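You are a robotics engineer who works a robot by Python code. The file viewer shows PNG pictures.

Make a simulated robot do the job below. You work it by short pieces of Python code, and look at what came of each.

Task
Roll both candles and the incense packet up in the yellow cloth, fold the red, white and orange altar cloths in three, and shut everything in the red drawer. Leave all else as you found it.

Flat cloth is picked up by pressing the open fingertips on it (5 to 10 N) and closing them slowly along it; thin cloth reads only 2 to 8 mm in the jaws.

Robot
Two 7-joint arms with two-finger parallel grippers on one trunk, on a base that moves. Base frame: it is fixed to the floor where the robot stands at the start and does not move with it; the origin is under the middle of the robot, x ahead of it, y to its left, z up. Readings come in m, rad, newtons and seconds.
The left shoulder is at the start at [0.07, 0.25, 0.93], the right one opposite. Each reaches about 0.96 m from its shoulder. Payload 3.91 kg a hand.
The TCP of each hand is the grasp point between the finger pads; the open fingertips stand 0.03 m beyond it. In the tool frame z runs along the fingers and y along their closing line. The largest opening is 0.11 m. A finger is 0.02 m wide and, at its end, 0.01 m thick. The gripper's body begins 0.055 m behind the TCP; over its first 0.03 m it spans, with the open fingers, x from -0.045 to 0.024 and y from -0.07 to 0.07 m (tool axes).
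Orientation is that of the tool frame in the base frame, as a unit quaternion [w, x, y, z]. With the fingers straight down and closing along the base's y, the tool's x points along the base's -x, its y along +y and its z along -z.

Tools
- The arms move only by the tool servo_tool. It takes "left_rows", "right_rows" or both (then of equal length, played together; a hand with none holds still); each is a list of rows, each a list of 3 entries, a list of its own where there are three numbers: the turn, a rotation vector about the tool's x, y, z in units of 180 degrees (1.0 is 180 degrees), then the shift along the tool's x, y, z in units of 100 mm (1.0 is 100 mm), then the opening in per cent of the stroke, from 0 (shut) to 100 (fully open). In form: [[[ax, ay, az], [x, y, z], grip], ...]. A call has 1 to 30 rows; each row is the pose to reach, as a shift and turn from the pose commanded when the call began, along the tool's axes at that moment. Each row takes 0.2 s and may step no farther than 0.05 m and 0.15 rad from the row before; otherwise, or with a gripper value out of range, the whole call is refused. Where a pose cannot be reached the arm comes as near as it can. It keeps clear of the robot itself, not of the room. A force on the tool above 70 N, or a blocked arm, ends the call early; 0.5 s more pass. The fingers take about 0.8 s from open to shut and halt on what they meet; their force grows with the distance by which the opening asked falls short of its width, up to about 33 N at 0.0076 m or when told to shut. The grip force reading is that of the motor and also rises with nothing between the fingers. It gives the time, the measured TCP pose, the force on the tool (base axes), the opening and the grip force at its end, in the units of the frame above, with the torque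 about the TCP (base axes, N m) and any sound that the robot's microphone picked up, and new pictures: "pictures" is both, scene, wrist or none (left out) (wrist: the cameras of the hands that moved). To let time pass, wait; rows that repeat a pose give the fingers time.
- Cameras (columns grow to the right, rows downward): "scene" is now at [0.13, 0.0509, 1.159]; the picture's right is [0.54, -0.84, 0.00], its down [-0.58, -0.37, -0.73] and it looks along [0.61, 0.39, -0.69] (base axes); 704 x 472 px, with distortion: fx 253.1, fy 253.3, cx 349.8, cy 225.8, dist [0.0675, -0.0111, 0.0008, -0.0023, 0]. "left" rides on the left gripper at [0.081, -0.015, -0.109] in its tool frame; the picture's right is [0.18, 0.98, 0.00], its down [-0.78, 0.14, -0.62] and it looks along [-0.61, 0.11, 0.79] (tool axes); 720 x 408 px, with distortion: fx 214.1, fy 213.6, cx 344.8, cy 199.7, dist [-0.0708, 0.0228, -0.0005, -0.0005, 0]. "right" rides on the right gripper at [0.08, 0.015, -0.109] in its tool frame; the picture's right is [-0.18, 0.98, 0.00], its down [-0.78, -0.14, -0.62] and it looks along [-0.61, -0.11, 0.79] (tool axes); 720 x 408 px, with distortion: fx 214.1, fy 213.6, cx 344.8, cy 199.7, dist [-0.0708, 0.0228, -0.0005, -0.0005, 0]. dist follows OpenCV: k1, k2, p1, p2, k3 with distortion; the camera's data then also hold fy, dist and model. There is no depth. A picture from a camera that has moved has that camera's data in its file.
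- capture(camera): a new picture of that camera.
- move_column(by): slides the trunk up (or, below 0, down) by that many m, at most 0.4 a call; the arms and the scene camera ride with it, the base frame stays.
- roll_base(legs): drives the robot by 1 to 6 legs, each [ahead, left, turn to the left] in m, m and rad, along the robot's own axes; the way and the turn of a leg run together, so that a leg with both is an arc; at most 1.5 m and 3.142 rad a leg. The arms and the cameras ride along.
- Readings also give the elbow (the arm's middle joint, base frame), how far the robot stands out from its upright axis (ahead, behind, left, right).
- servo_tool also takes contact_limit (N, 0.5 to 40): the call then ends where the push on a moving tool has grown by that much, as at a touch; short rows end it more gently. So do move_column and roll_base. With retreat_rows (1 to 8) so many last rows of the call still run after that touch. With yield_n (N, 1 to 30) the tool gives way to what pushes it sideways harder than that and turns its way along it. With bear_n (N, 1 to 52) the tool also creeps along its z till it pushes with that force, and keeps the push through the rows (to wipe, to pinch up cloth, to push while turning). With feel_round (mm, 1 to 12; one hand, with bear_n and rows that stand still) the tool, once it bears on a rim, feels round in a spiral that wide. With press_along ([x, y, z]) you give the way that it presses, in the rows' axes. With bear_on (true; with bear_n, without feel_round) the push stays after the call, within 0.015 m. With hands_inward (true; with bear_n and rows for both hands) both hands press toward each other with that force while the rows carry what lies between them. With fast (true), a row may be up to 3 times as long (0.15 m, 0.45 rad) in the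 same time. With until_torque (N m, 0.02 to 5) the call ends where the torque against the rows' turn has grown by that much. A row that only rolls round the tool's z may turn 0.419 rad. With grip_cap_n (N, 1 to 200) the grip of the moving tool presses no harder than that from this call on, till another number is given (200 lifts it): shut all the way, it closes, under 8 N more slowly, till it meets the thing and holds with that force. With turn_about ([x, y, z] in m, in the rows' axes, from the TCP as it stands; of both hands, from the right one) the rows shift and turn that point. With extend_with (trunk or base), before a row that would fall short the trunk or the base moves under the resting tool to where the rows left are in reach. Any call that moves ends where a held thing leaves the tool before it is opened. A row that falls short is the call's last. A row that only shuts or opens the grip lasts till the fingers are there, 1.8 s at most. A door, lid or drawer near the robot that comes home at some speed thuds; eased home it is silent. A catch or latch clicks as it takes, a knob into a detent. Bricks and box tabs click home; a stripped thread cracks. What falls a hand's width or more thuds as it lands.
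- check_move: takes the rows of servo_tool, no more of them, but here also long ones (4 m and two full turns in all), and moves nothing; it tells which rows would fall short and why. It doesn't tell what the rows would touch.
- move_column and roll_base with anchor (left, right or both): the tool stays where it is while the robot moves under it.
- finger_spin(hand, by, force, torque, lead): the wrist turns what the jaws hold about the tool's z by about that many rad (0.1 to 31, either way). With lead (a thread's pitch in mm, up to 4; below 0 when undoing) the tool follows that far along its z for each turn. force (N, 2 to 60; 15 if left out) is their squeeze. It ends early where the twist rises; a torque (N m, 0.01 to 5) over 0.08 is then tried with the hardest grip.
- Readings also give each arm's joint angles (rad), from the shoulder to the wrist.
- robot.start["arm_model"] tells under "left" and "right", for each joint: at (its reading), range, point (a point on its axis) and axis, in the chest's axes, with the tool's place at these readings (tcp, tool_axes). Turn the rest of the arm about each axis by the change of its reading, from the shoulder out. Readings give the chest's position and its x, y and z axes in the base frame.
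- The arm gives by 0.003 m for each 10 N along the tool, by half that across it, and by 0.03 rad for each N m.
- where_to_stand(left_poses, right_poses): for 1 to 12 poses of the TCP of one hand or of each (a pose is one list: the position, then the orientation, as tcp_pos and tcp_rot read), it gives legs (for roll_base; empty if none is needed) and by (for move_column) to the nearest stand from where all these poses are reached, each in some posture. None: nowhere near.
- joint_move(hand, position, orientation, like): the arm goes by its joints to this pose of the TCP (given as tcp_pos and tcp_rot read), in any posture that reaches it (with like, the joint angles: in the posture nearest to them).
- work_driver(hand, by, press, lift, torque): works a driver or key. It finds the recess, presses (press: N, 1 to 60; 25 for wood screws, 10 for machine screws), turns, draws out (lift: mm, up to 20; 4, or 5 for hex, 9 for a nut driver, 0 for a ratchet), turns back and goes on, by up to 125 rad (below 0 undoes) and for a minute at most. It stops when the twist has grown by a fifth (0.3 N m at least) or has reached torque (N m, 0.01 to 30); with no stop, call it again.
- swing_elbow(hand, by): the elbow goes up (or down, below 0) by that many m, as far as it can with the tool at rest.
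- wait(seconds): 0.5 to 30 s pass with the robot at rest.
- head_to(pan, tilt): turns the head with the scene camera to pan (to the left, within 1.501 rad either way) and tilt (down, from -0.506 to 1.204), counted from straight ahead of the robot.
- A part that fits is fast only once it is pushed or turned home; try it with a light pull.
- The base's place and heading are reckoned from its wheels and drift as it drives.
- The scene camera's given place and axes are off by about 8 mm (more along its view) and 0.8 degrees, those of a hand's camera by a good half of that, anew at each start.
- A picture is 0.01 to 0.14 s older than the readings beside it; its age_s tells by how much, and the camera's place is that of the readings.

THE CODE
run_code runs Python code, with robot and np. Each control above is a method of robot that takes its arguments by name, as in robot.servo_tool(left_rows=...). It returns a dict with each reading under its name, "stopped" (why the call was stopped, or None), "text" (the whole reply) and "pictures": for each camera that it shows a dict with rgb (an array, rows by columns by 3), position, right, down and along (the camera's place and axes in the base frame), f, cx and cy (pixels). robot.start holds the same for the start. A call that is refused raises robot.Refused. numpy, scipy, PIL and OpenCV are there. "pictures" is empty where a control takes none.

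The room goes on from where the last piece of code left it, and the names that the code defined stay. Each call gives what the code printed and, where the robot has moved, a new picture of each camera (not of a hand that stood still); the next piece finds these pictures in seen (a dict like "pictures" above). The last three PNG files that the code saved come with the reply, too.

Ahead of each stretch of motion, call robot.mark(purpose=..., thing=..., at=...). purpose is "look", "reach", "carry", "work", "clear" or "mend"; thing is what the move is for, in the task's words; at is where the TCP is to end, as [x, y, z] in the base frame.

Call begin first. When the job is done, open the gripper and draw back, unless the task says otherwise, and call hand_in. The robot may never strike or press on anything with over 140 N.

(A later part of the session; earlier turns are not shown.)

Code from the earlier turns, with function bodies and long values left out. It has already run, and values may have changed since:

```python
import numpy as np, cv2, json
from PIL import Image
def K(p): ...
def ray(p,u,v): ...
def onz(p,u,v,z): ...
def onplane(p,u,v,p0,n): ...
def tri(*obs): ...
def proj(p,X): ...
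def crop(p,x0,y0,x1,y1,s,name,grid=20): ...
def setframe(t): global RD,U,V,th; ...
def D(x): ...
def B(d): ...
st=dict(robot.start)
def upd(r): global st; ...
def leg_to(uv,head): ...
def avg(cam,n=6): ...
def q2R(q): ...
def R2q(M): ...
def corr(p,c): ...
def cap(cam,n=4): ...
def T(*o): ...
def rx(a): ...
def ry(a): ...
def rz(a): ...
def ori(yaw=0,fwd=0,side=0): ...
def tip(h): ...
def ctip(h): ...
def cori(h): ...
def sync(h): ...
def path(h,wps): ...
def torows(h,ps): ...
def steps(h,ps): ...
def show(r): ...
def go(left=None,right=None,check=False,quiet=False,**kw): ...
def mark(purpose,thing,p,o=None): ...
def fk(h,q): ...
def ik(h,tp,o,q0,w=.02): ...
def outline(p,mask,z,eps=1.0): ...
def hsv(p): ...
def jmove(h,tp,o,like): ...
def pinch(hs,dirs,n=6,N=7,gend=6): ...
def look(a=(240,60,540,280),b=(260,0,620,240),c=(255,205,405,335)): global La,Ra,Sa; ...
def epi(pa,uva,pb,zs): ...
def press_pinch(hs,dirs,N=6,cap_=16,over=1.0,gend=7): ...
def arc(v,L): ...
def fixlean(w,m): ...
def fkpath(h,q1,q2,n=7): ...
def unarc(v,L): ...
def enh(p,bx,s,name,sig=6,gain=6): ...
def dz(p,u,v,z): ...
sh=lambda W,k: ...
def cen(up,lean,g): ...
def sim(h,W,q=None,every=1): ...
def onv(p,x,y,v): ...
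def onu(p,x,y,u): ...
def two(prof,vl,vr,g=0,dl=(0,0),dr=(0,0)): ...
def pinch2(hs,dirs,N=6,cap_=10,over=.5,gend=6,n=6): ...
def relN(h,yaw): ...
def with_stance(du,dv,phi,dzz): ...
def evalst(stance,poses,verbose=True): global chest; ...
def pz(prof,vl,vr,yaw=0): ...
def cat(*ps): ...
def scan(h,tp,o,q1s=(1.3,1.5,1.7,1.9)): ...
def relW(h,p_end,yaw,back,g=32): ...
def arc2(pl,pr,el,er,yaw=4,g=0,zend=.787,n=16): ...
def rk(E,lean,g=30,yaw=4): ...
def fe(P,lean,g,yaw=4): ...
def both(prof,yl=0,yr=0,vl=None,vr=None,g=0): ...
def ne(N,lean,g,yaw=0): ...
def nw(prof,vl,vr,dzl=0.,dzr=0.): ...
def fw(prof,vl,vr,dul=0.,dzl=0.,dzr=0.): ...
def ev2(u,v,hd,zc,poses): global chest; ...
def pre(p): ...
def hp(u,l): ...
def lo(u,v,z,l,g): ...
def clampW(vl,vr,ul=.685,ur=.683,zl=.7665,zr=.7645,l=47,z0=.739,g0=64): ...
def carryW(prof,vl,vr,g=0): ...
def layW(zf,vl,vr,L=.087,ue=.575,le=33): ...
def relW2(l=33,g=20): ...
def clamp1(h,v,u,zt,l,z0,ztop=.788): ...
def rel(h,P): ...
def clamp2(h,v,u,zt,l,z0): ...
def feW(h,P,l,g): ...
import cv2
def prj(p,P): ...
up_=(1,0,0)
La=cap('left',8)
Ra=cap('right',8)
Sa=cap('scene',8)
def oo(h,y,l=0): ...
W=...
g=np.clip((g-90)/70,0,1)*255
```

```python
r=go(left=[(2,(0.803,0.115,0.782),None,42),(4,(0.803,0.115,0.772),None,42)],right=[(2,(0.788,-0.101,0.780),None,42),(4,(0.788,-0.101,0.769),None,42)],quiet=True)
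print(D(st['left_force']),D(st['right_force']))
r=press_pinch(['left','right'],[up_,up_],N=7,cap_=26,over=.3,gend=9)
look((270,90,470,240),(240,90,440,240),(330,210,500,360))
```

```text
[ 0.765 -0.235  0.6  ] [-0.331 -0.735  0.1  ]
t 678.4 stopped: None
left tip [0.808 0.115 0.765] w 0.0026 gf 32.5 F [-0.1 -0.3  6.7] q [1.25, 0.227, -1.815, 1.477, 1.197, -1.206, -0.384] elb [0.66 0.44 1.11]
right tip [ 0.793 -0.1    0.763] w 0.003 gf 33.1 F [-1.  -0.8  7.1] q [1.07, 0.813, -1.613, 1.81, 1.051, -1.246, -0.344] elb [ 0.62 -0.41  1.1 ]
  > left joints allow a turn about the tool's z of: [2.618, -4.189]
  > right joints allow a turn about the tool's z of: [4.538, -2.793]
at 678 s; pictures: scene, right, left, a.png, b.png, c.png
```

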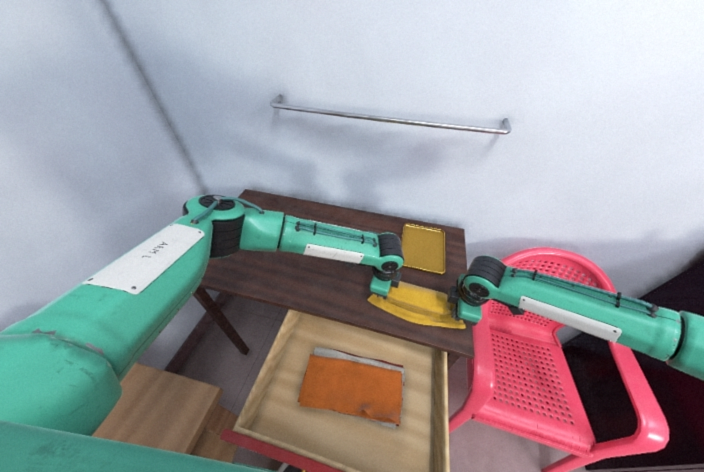

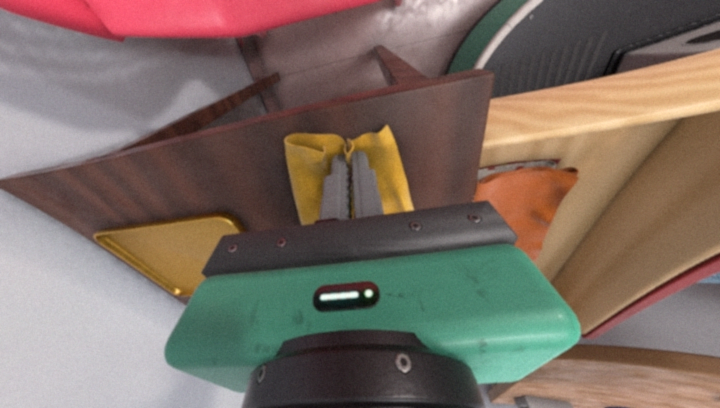

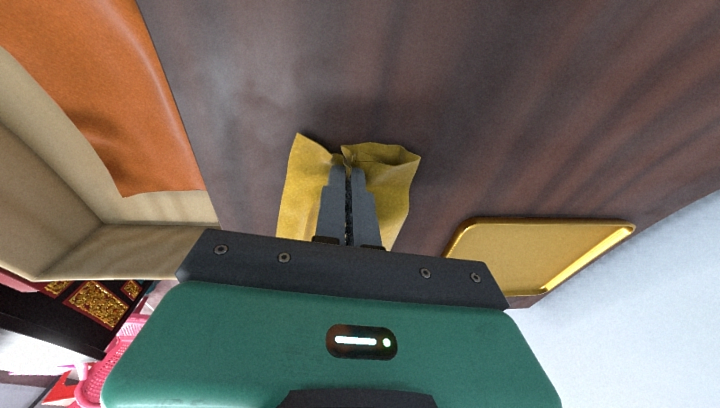

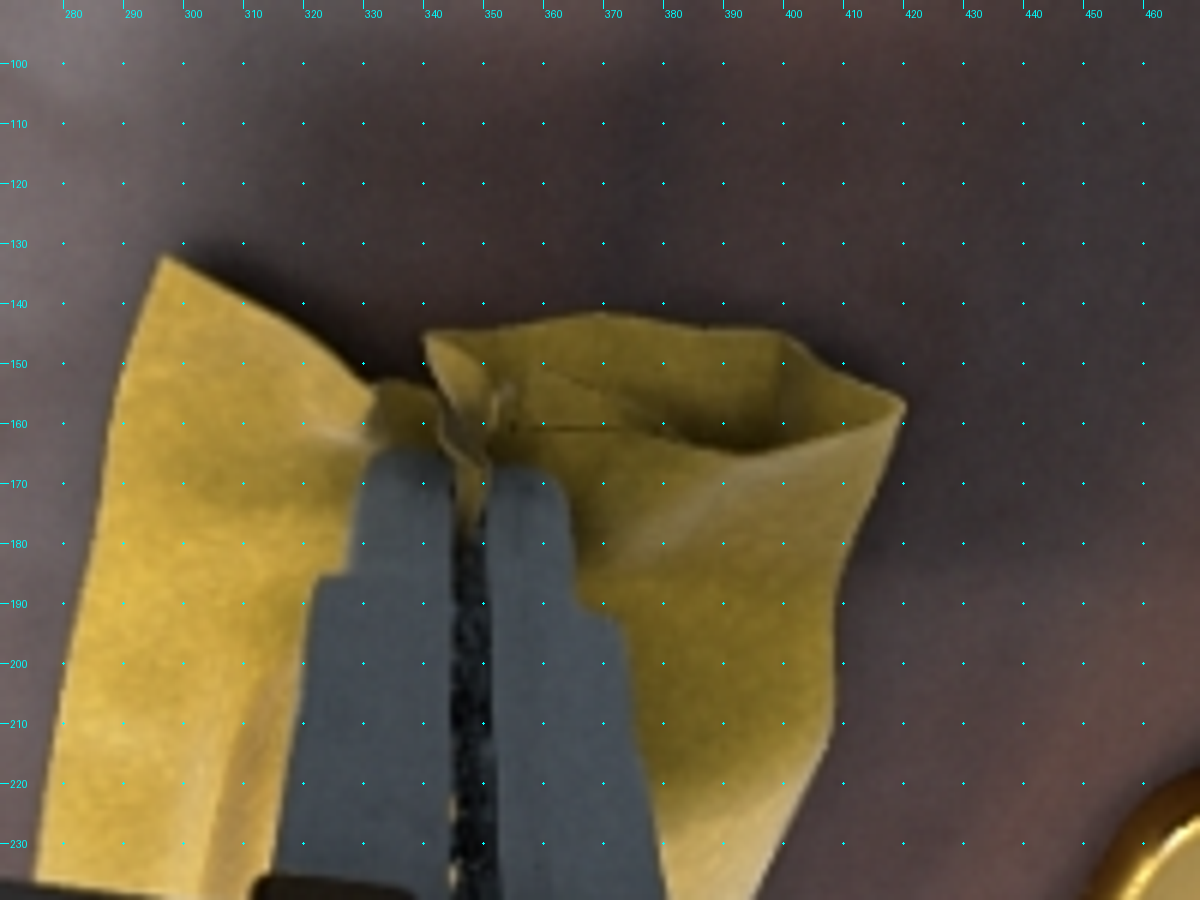

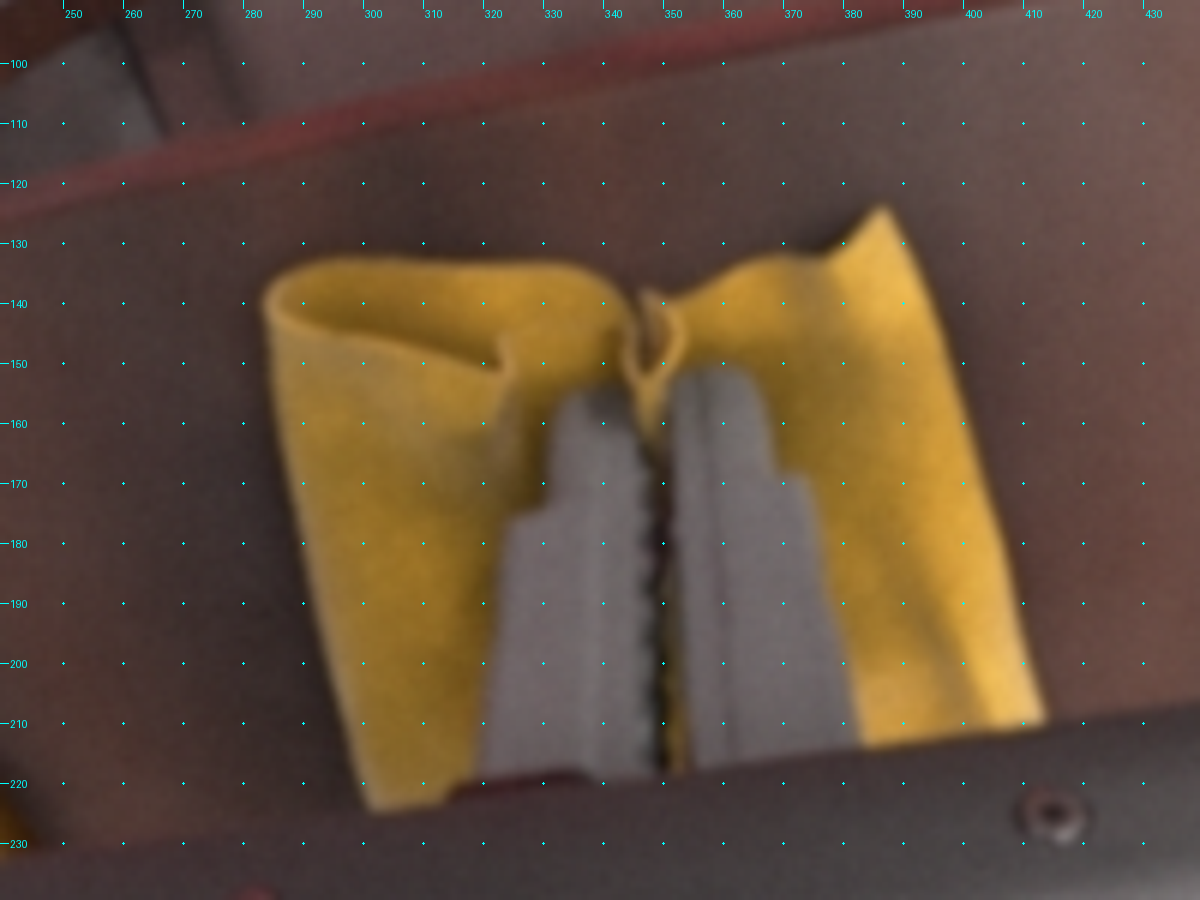

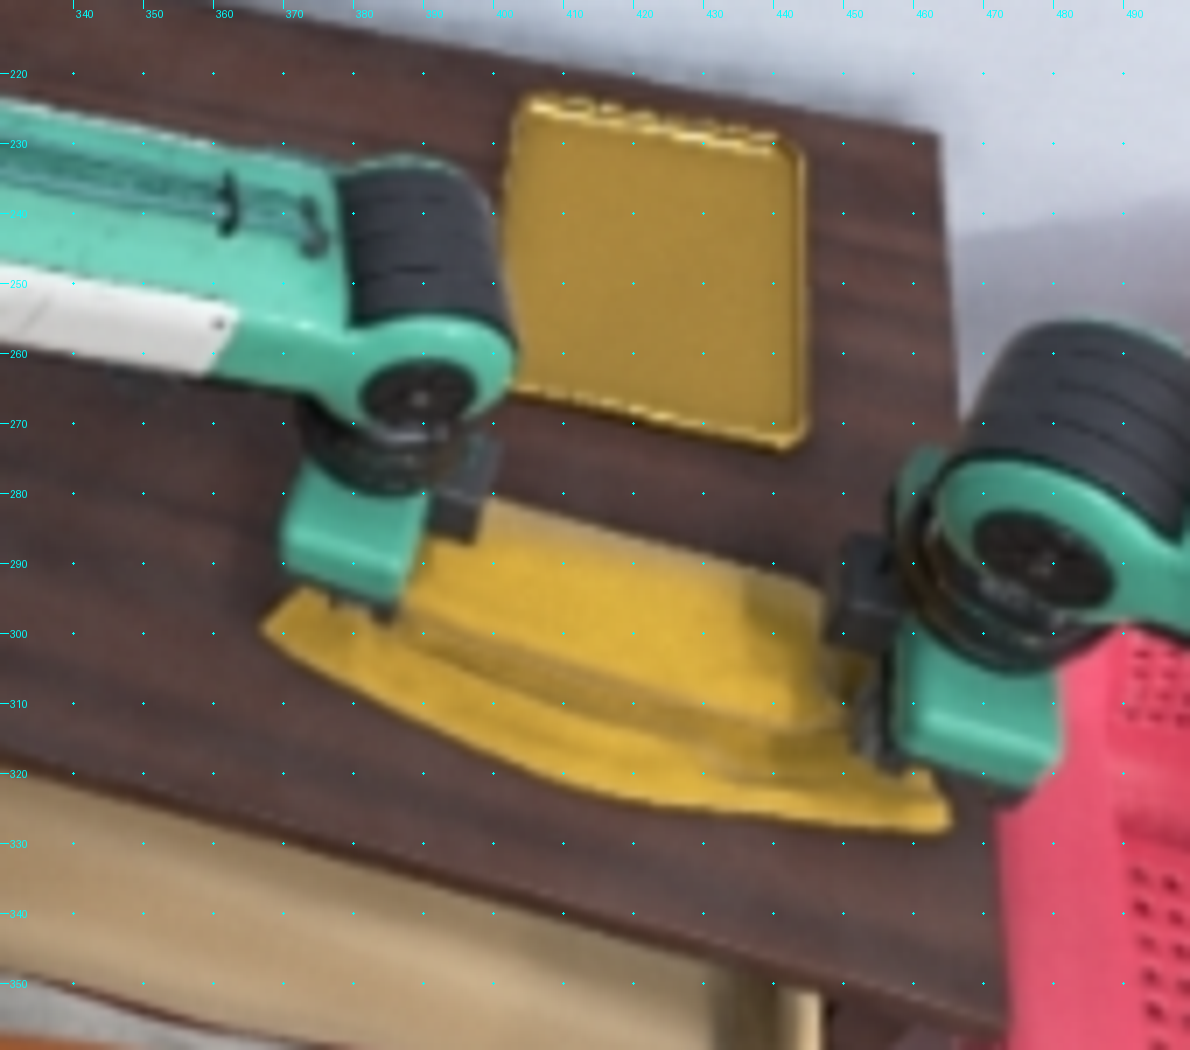

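```python
mark('carry','yellow roll into the red drawer',(0.50,0.25,0.70),oo('left',0))
pl,pr=ctip('left'),ctip('right');print(pl,pr)
r=go(left=[(2,(0.810,0.115,0.775),None,0),(6,(0.820,0.115,0.802),oo('left',-4,0),0)],right=[(2,(0.795,-0.101,0.772),None,0),(6,(0.805,-0.101,0.799),oo('right',-4,0),0)])
look((270,90,470,240),(240,90,440,240),(330,210,500,360))
```

```text
[0.808 0.115 0.765] [ 0.793 -0.1    0.763]
t 680.0 stopped: None
left tip [0.82  0.115 0.8  ] w 0.0026 gf 32.8 F [ 0.7 -0.9 -0.3] q [1.292, 0.216, -1.761, 1.442, 1.316, -1.297, -0.438] elb [0.67 0.44 1.13]
right tip [ 0.805 -0.101  0.796] w 0.003 gf 32.9 F [-0.3 -0.3 -0.4] q [1.124, 0.808, -1.571, 1.787, 1.187, -1.335, -0.389] elb [ 0.63 -0.41  1.12]
  > left joints allow a turn about the tool's z of: [2.443, -4.014]
  > right joints allow a turn about the tool's z of: [3.491, -2.618]
at 681 s; pictures: scene, right, left, a.png, b.png, c.png
```

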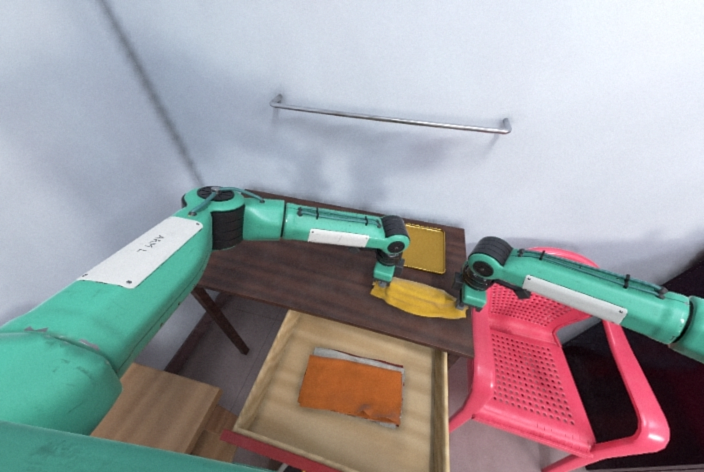

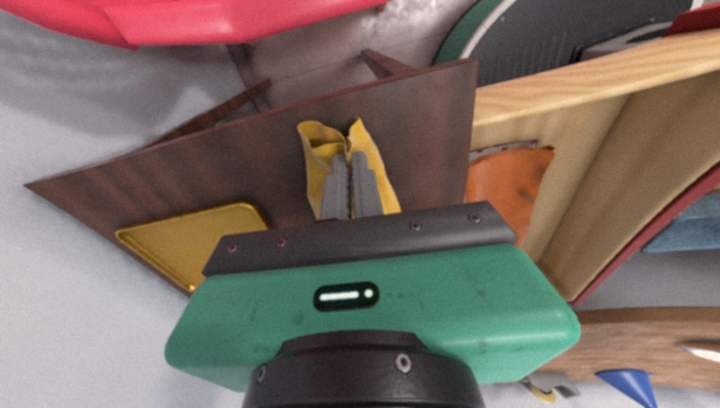

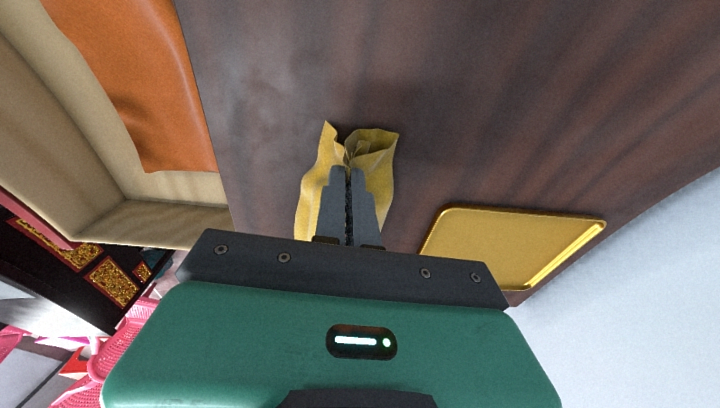

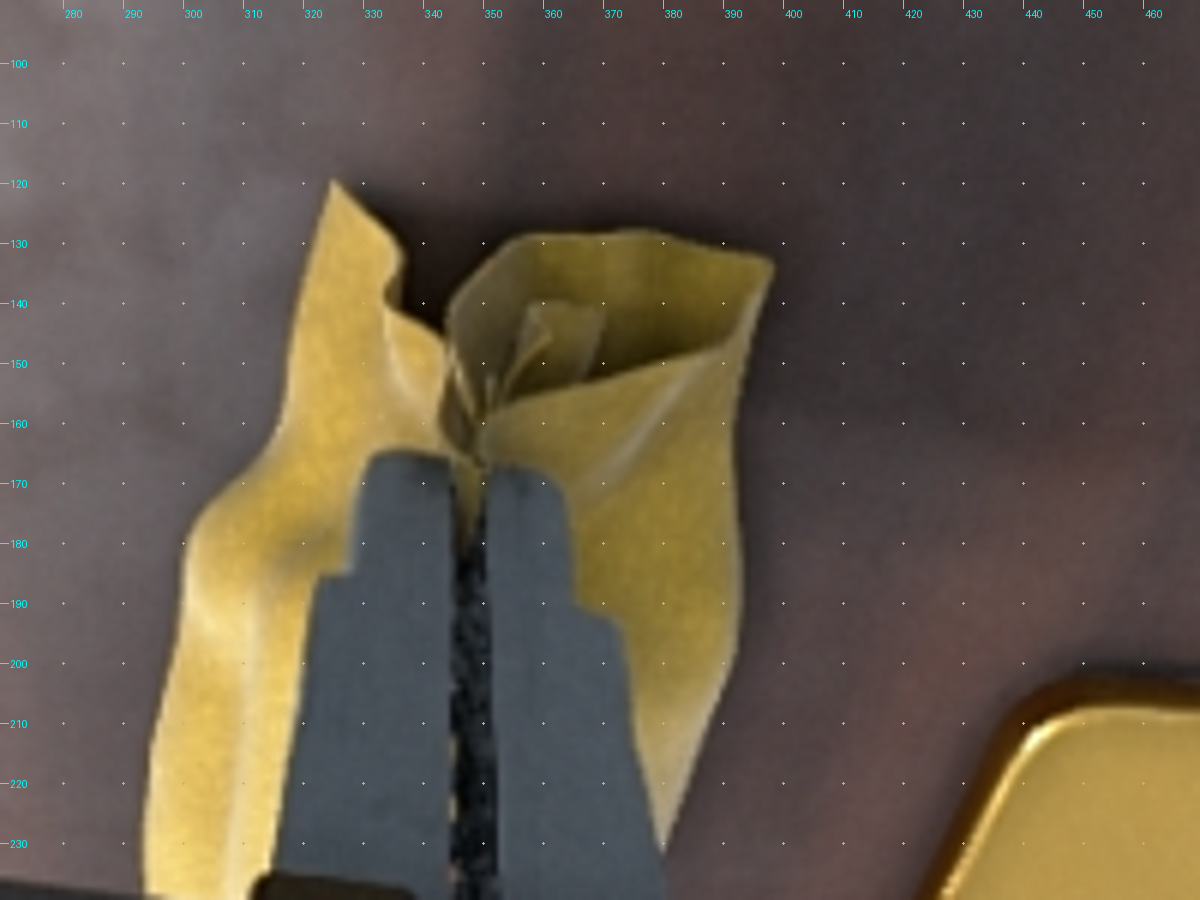

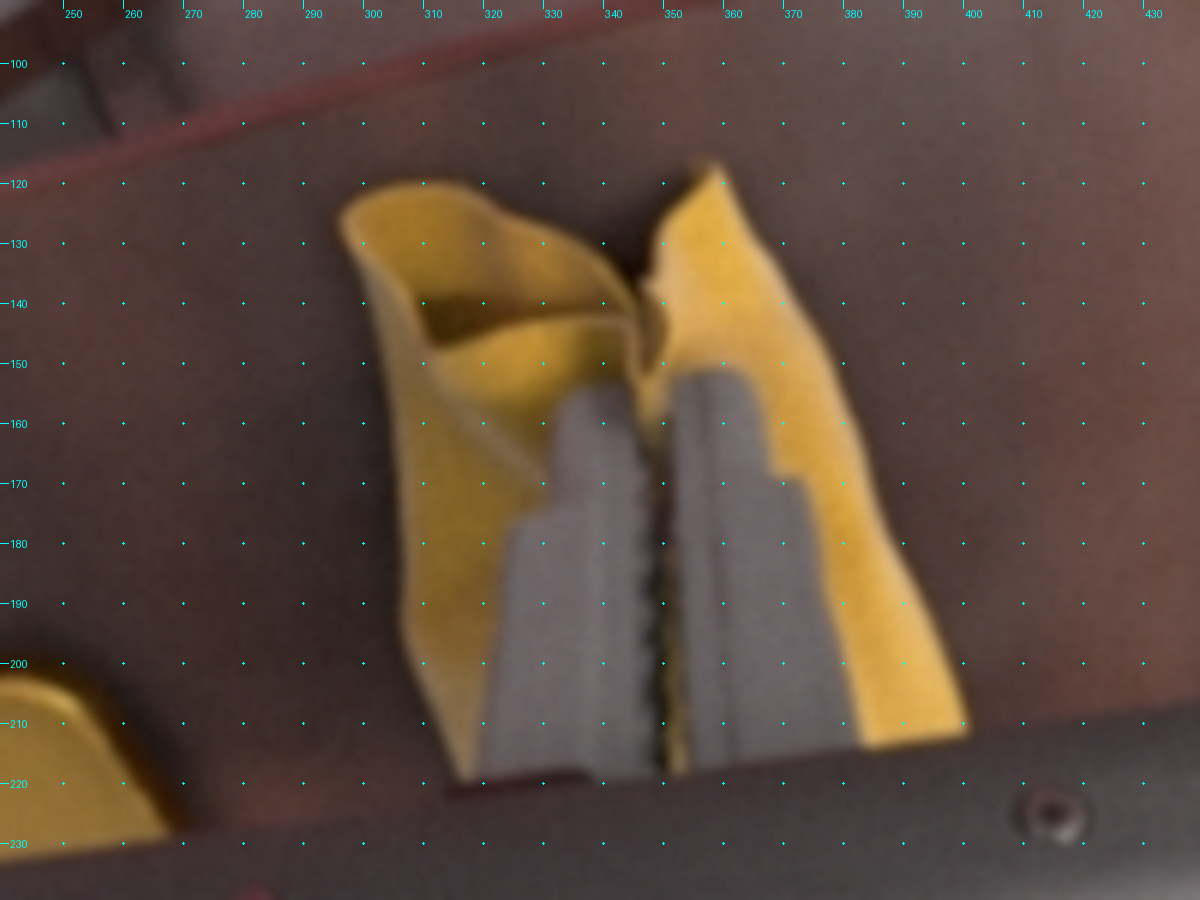

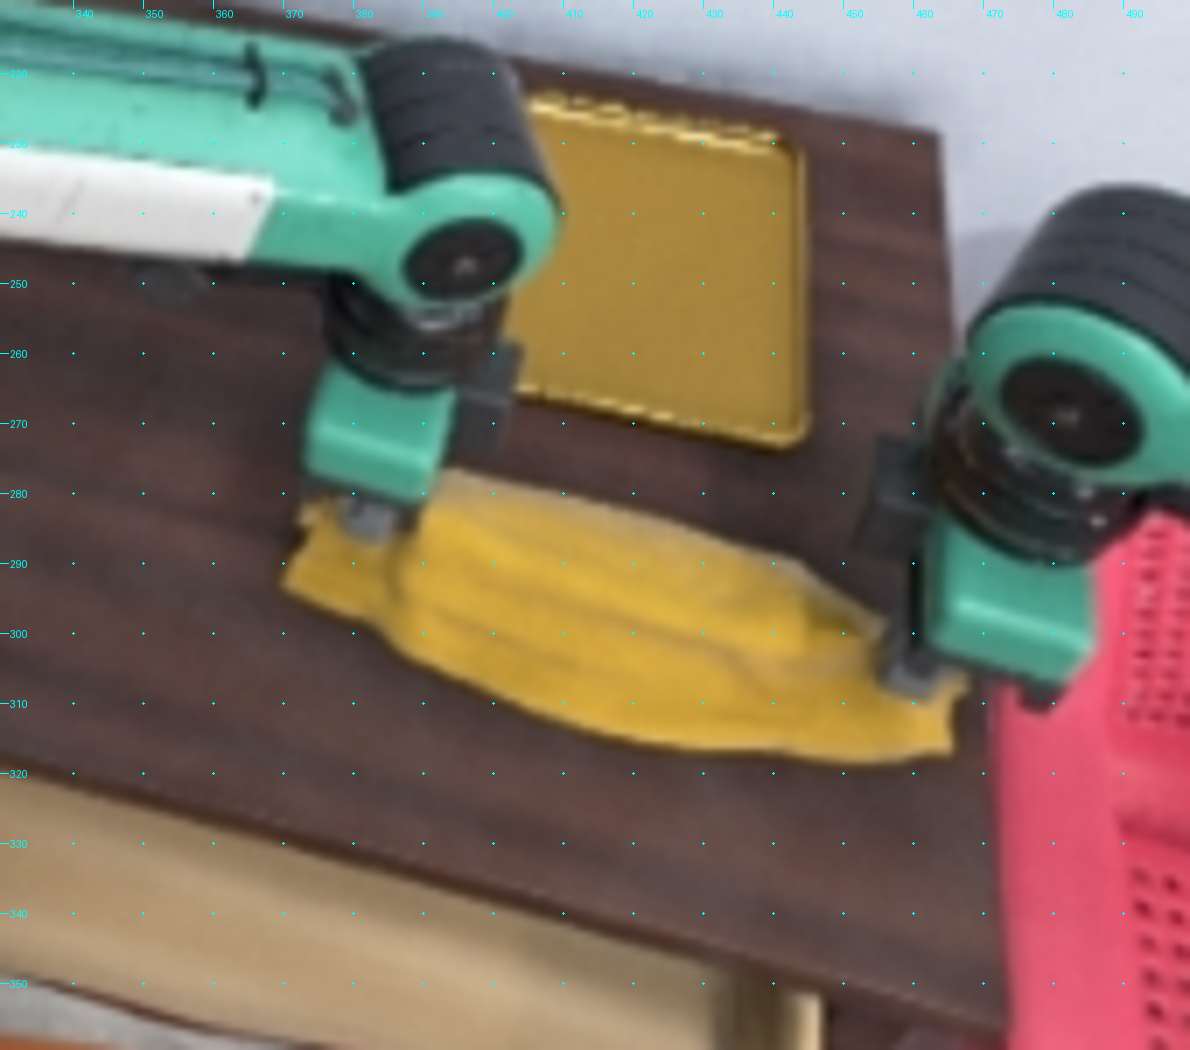

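```python
r=go(left=[(3,(0.815,0.125,0.826),None,0),(8,(0.775,0.165,0.836),oo('left',-2,0),0)],right=[(3,(0.801,-0.091,0.823),None,0),(8,(0.768,-0.051,0.833),oo('right',-2,0),0)])
look((270,90,470,240),(240,90,440,240),(300,210,470,360))
```

```text
t 683.0 stopped: None
left tip [0.776 0.165 0.833] w 0.0026 gf 32.8 F [ 0.8 -0.9 -0.4] q [1.337, 0.386, -1.763, 1.702, 1.307, -1.328, -0.323] elb [0.65 0.5  1.15]
right tip [ 0.768 -0.052  0.83 ] w 0.003 gf 32.7 F [-0.6 -0.7 -0.5] q [1.147, 0.754, -1.555, 1.916, 1.18, -1.426, -0.258] elb [ 0.64 -0.39  1.12]
  > left joints allow a turn about the tool's z of: [2.618, -3.84]
  > right joints allow a turn about the tool's z of: [3.665, -2.793]
at 683 s; pictures: scene, right, left, a.png, b.png, c.png
```

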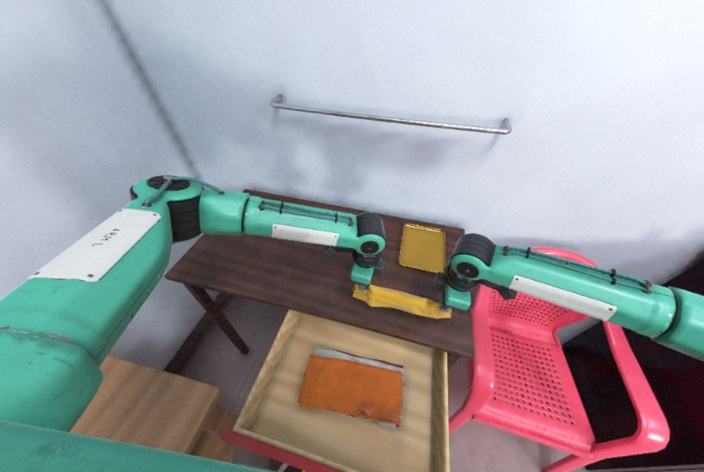

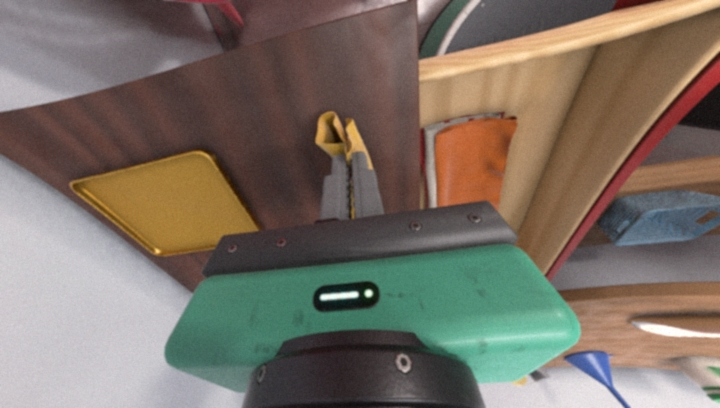

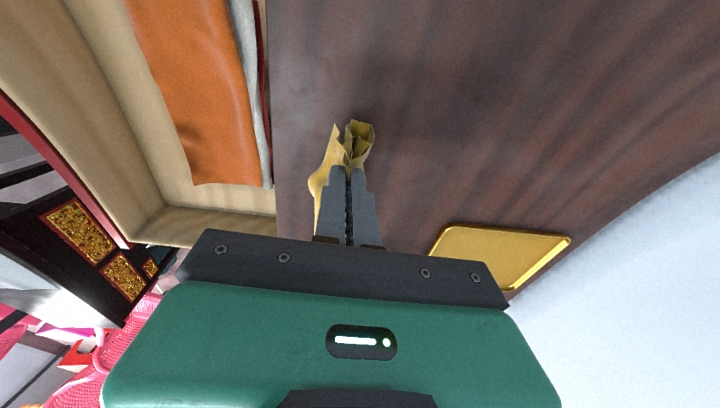

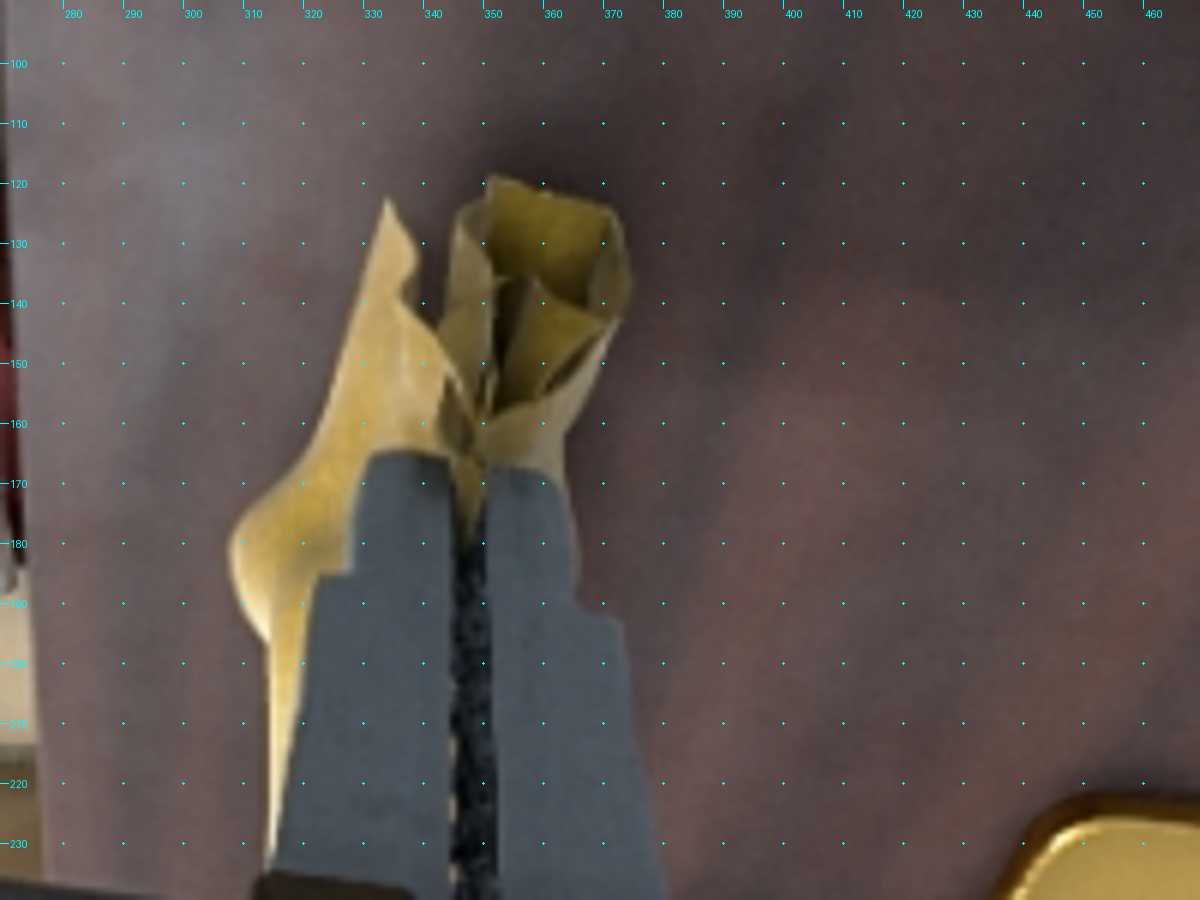

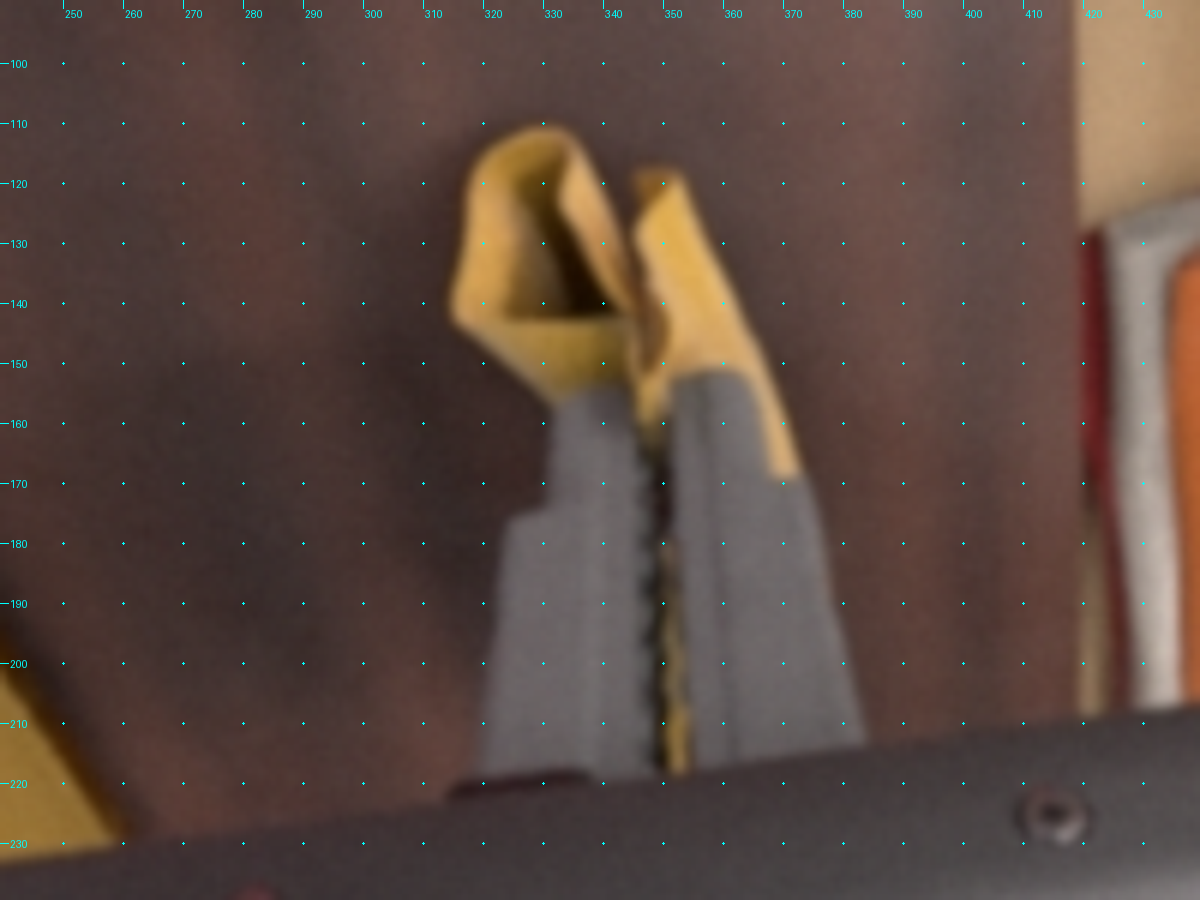

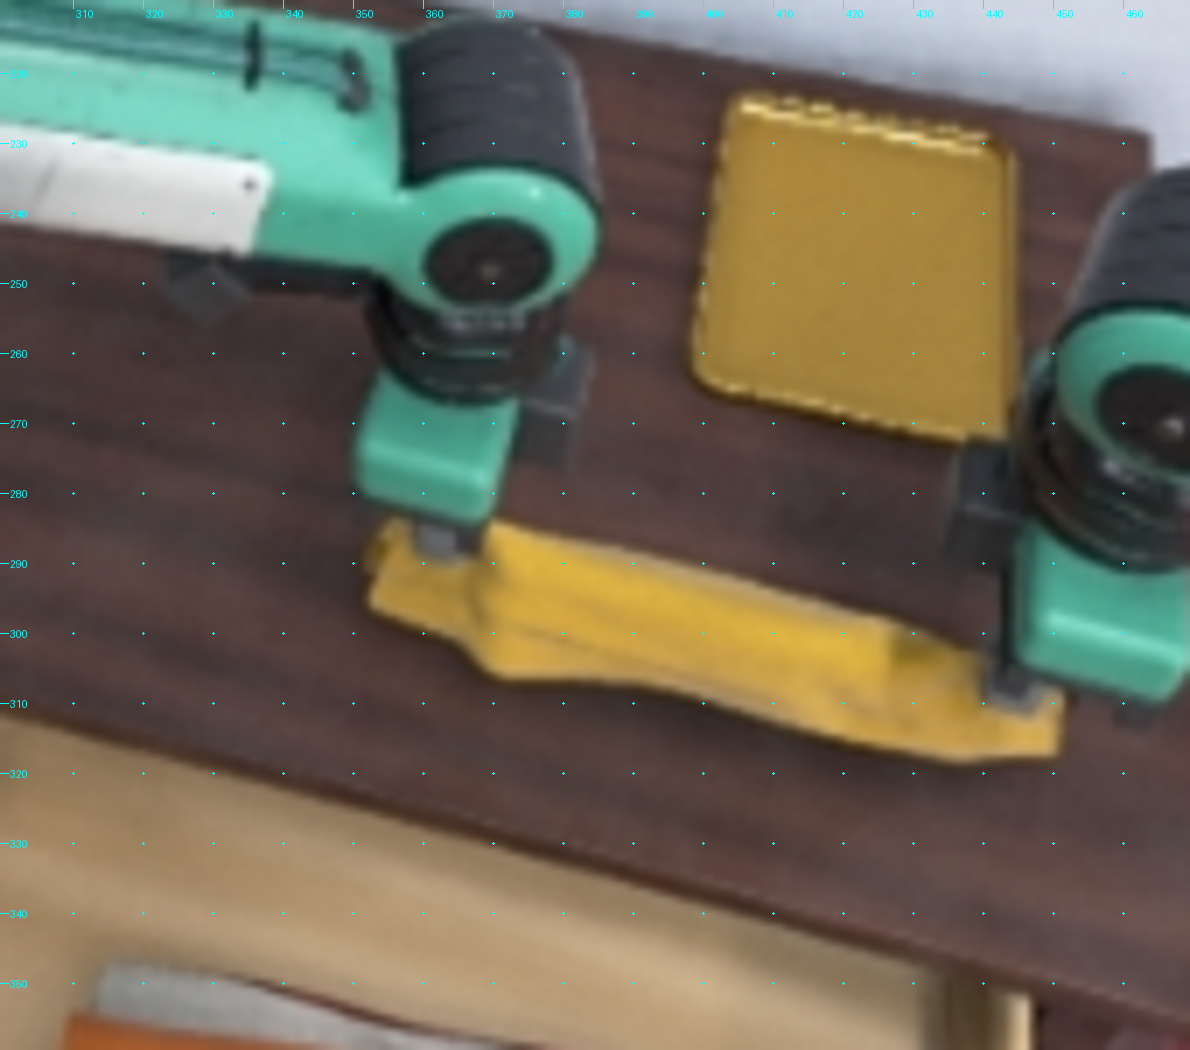

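```python
for v in(.185,.19,.195):print('L bottom',v,D(onv(La,352,119,v)) if False else onv(La,352,119,v))
for v in(-.07,-.075,-.08):print('R bottom',v,onv(Ra,330,111,v))
crop(Sa,210,300,470,472,4,'c.png',20)
for p in[(298,404),(330,411),(365,419),(399,427),(313,349),(404,367)]:print(p,dz(Sa,*p,.655))
print('front wall top',[dz(Sa,*p,.729) for p in[(233,430),(300,455),(330,466)]])
```

```text
L bottom 0.185 [0.782 0.185 0.756]
L bottom 0.19 [0.78  0.19  0.774]
L bottom 0.195 [0.779 0.195 0.791]
R bottom -0.07 [ 0.782 -0.07   0.751]
R bottom -0.075 [ 0.78  -0.075  0.771]
R bottom -0.08 [ 0.777 -0.08   0.791]
(298, 404) [0.504 0.27  0.655]
(330, 411) [0.51  0.185 0.655]
(365, 419) [0.517 0.095 0.655]
(399, 427) [0.524 0.011 0.655]
(313, 349) [0.636 0.279 0.655]
(404, 367) [0.658 0.012 0.655]
front wall top [array([0.419, 0.375, 0.729]), array([0.417, 0.217, 0.729]), array([0.417, 0.151, 0.729])]
at 683 s; pictures: c.png
```

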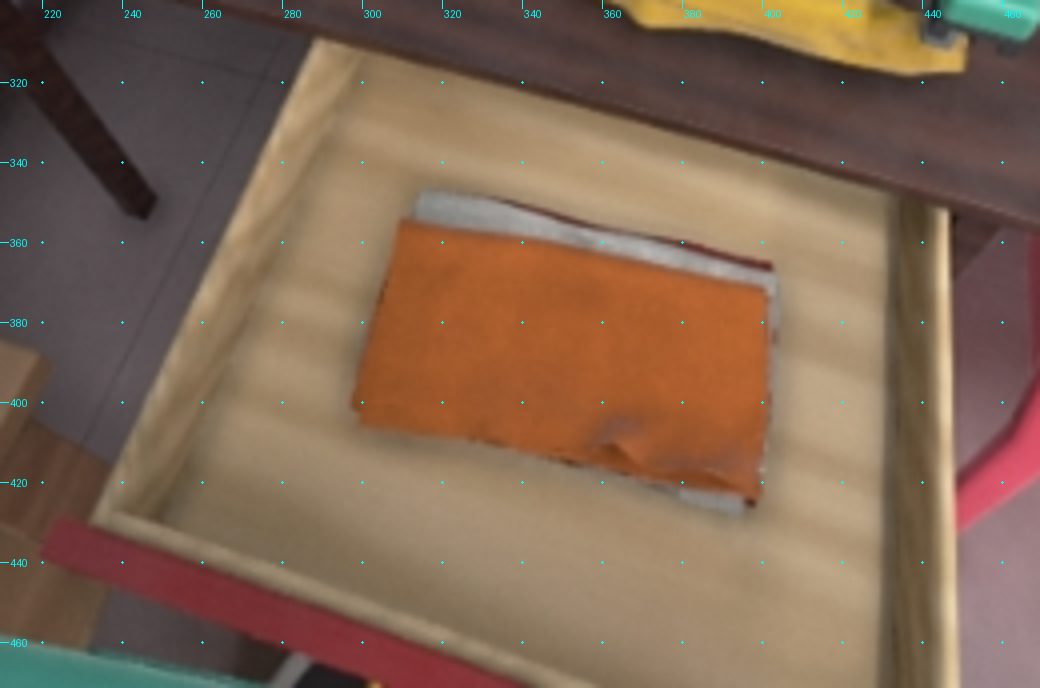

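```python
def two(pts):
    L=[];R=[]
    for n,u,v,z,y,l in pts:
        d=rz(y)@np.array([0,.108,0])
        L.append((n,np.array([u,v,z+.003])+d,oo('left',y,l),0));R.append((n,np.array([u,v,z])-d,oo('right',y,l),0))
    return dict(left=L,right=R)
P1=[(4,0.70,0.095,0.835,-1,0),(8,0.61,0.128,0.822,0,-2),(12,0.53,0.143,0.785,1,-4),(15,0.497,0.145,0.748,1,-6),(18,0.492,0.145,0.712,1,-7)]
P2=P1+[(20,0.489,0.145,0.695,1,-8),(22,0.472,0.145,0.685,1,-10),(25,0.453,0.145,0.666,1,-12)]
go(**two(P2),check=True)
```

```text
left steps 0.027 0.017
right steps 0.026 0.017
every row is in reach
at 683 s; pictures: scene
```

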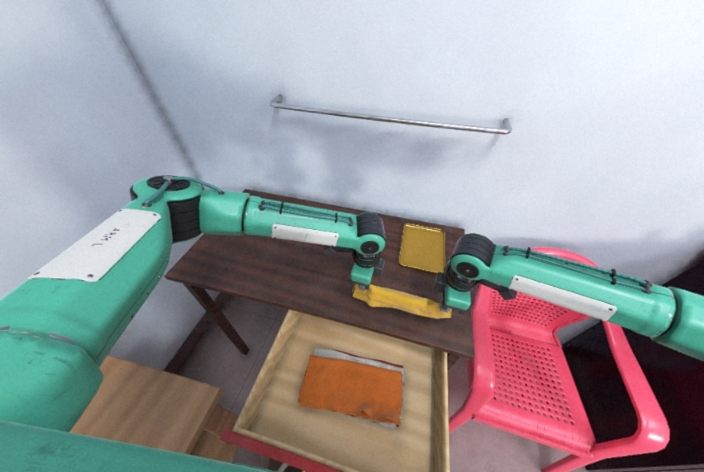

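```python
mark('carry','yellow roll into the red drawer',(0.455,0.253,0.669),oo('left',1,-12))
r=go(**two(P1))
look((240,60,470,240),(240,60,470,240),(220,330,460,472))
```

```text
t 688.0 stopped: None
left tip [0.49  0.253 0.713] w 0.0026 gf 33.0 F [ 0.7 -0.8 -0.3] q [1.011, 0.682, -2.04, 2.197, 0.815, -1.243, 0.094] elb [0.54 0.6  1.06]
right tip [0.493 0.035 0.709] w 0.003 gf 33.2 F [-0.5  0.1 -0.4] q [0.803, 0.518, -1.836, 2.131, 0.773, -1.419, 0.248] elb [ 0.61 -0.32  0.99]
  > left joints allow a turn about the tool's z of: [3.491, -4.538]
  > right joints allow a turn about the tool's z of: [4.189, -3.84]
at 688 s; pictures: scene, right, left, a.png, b.png, c.png
```

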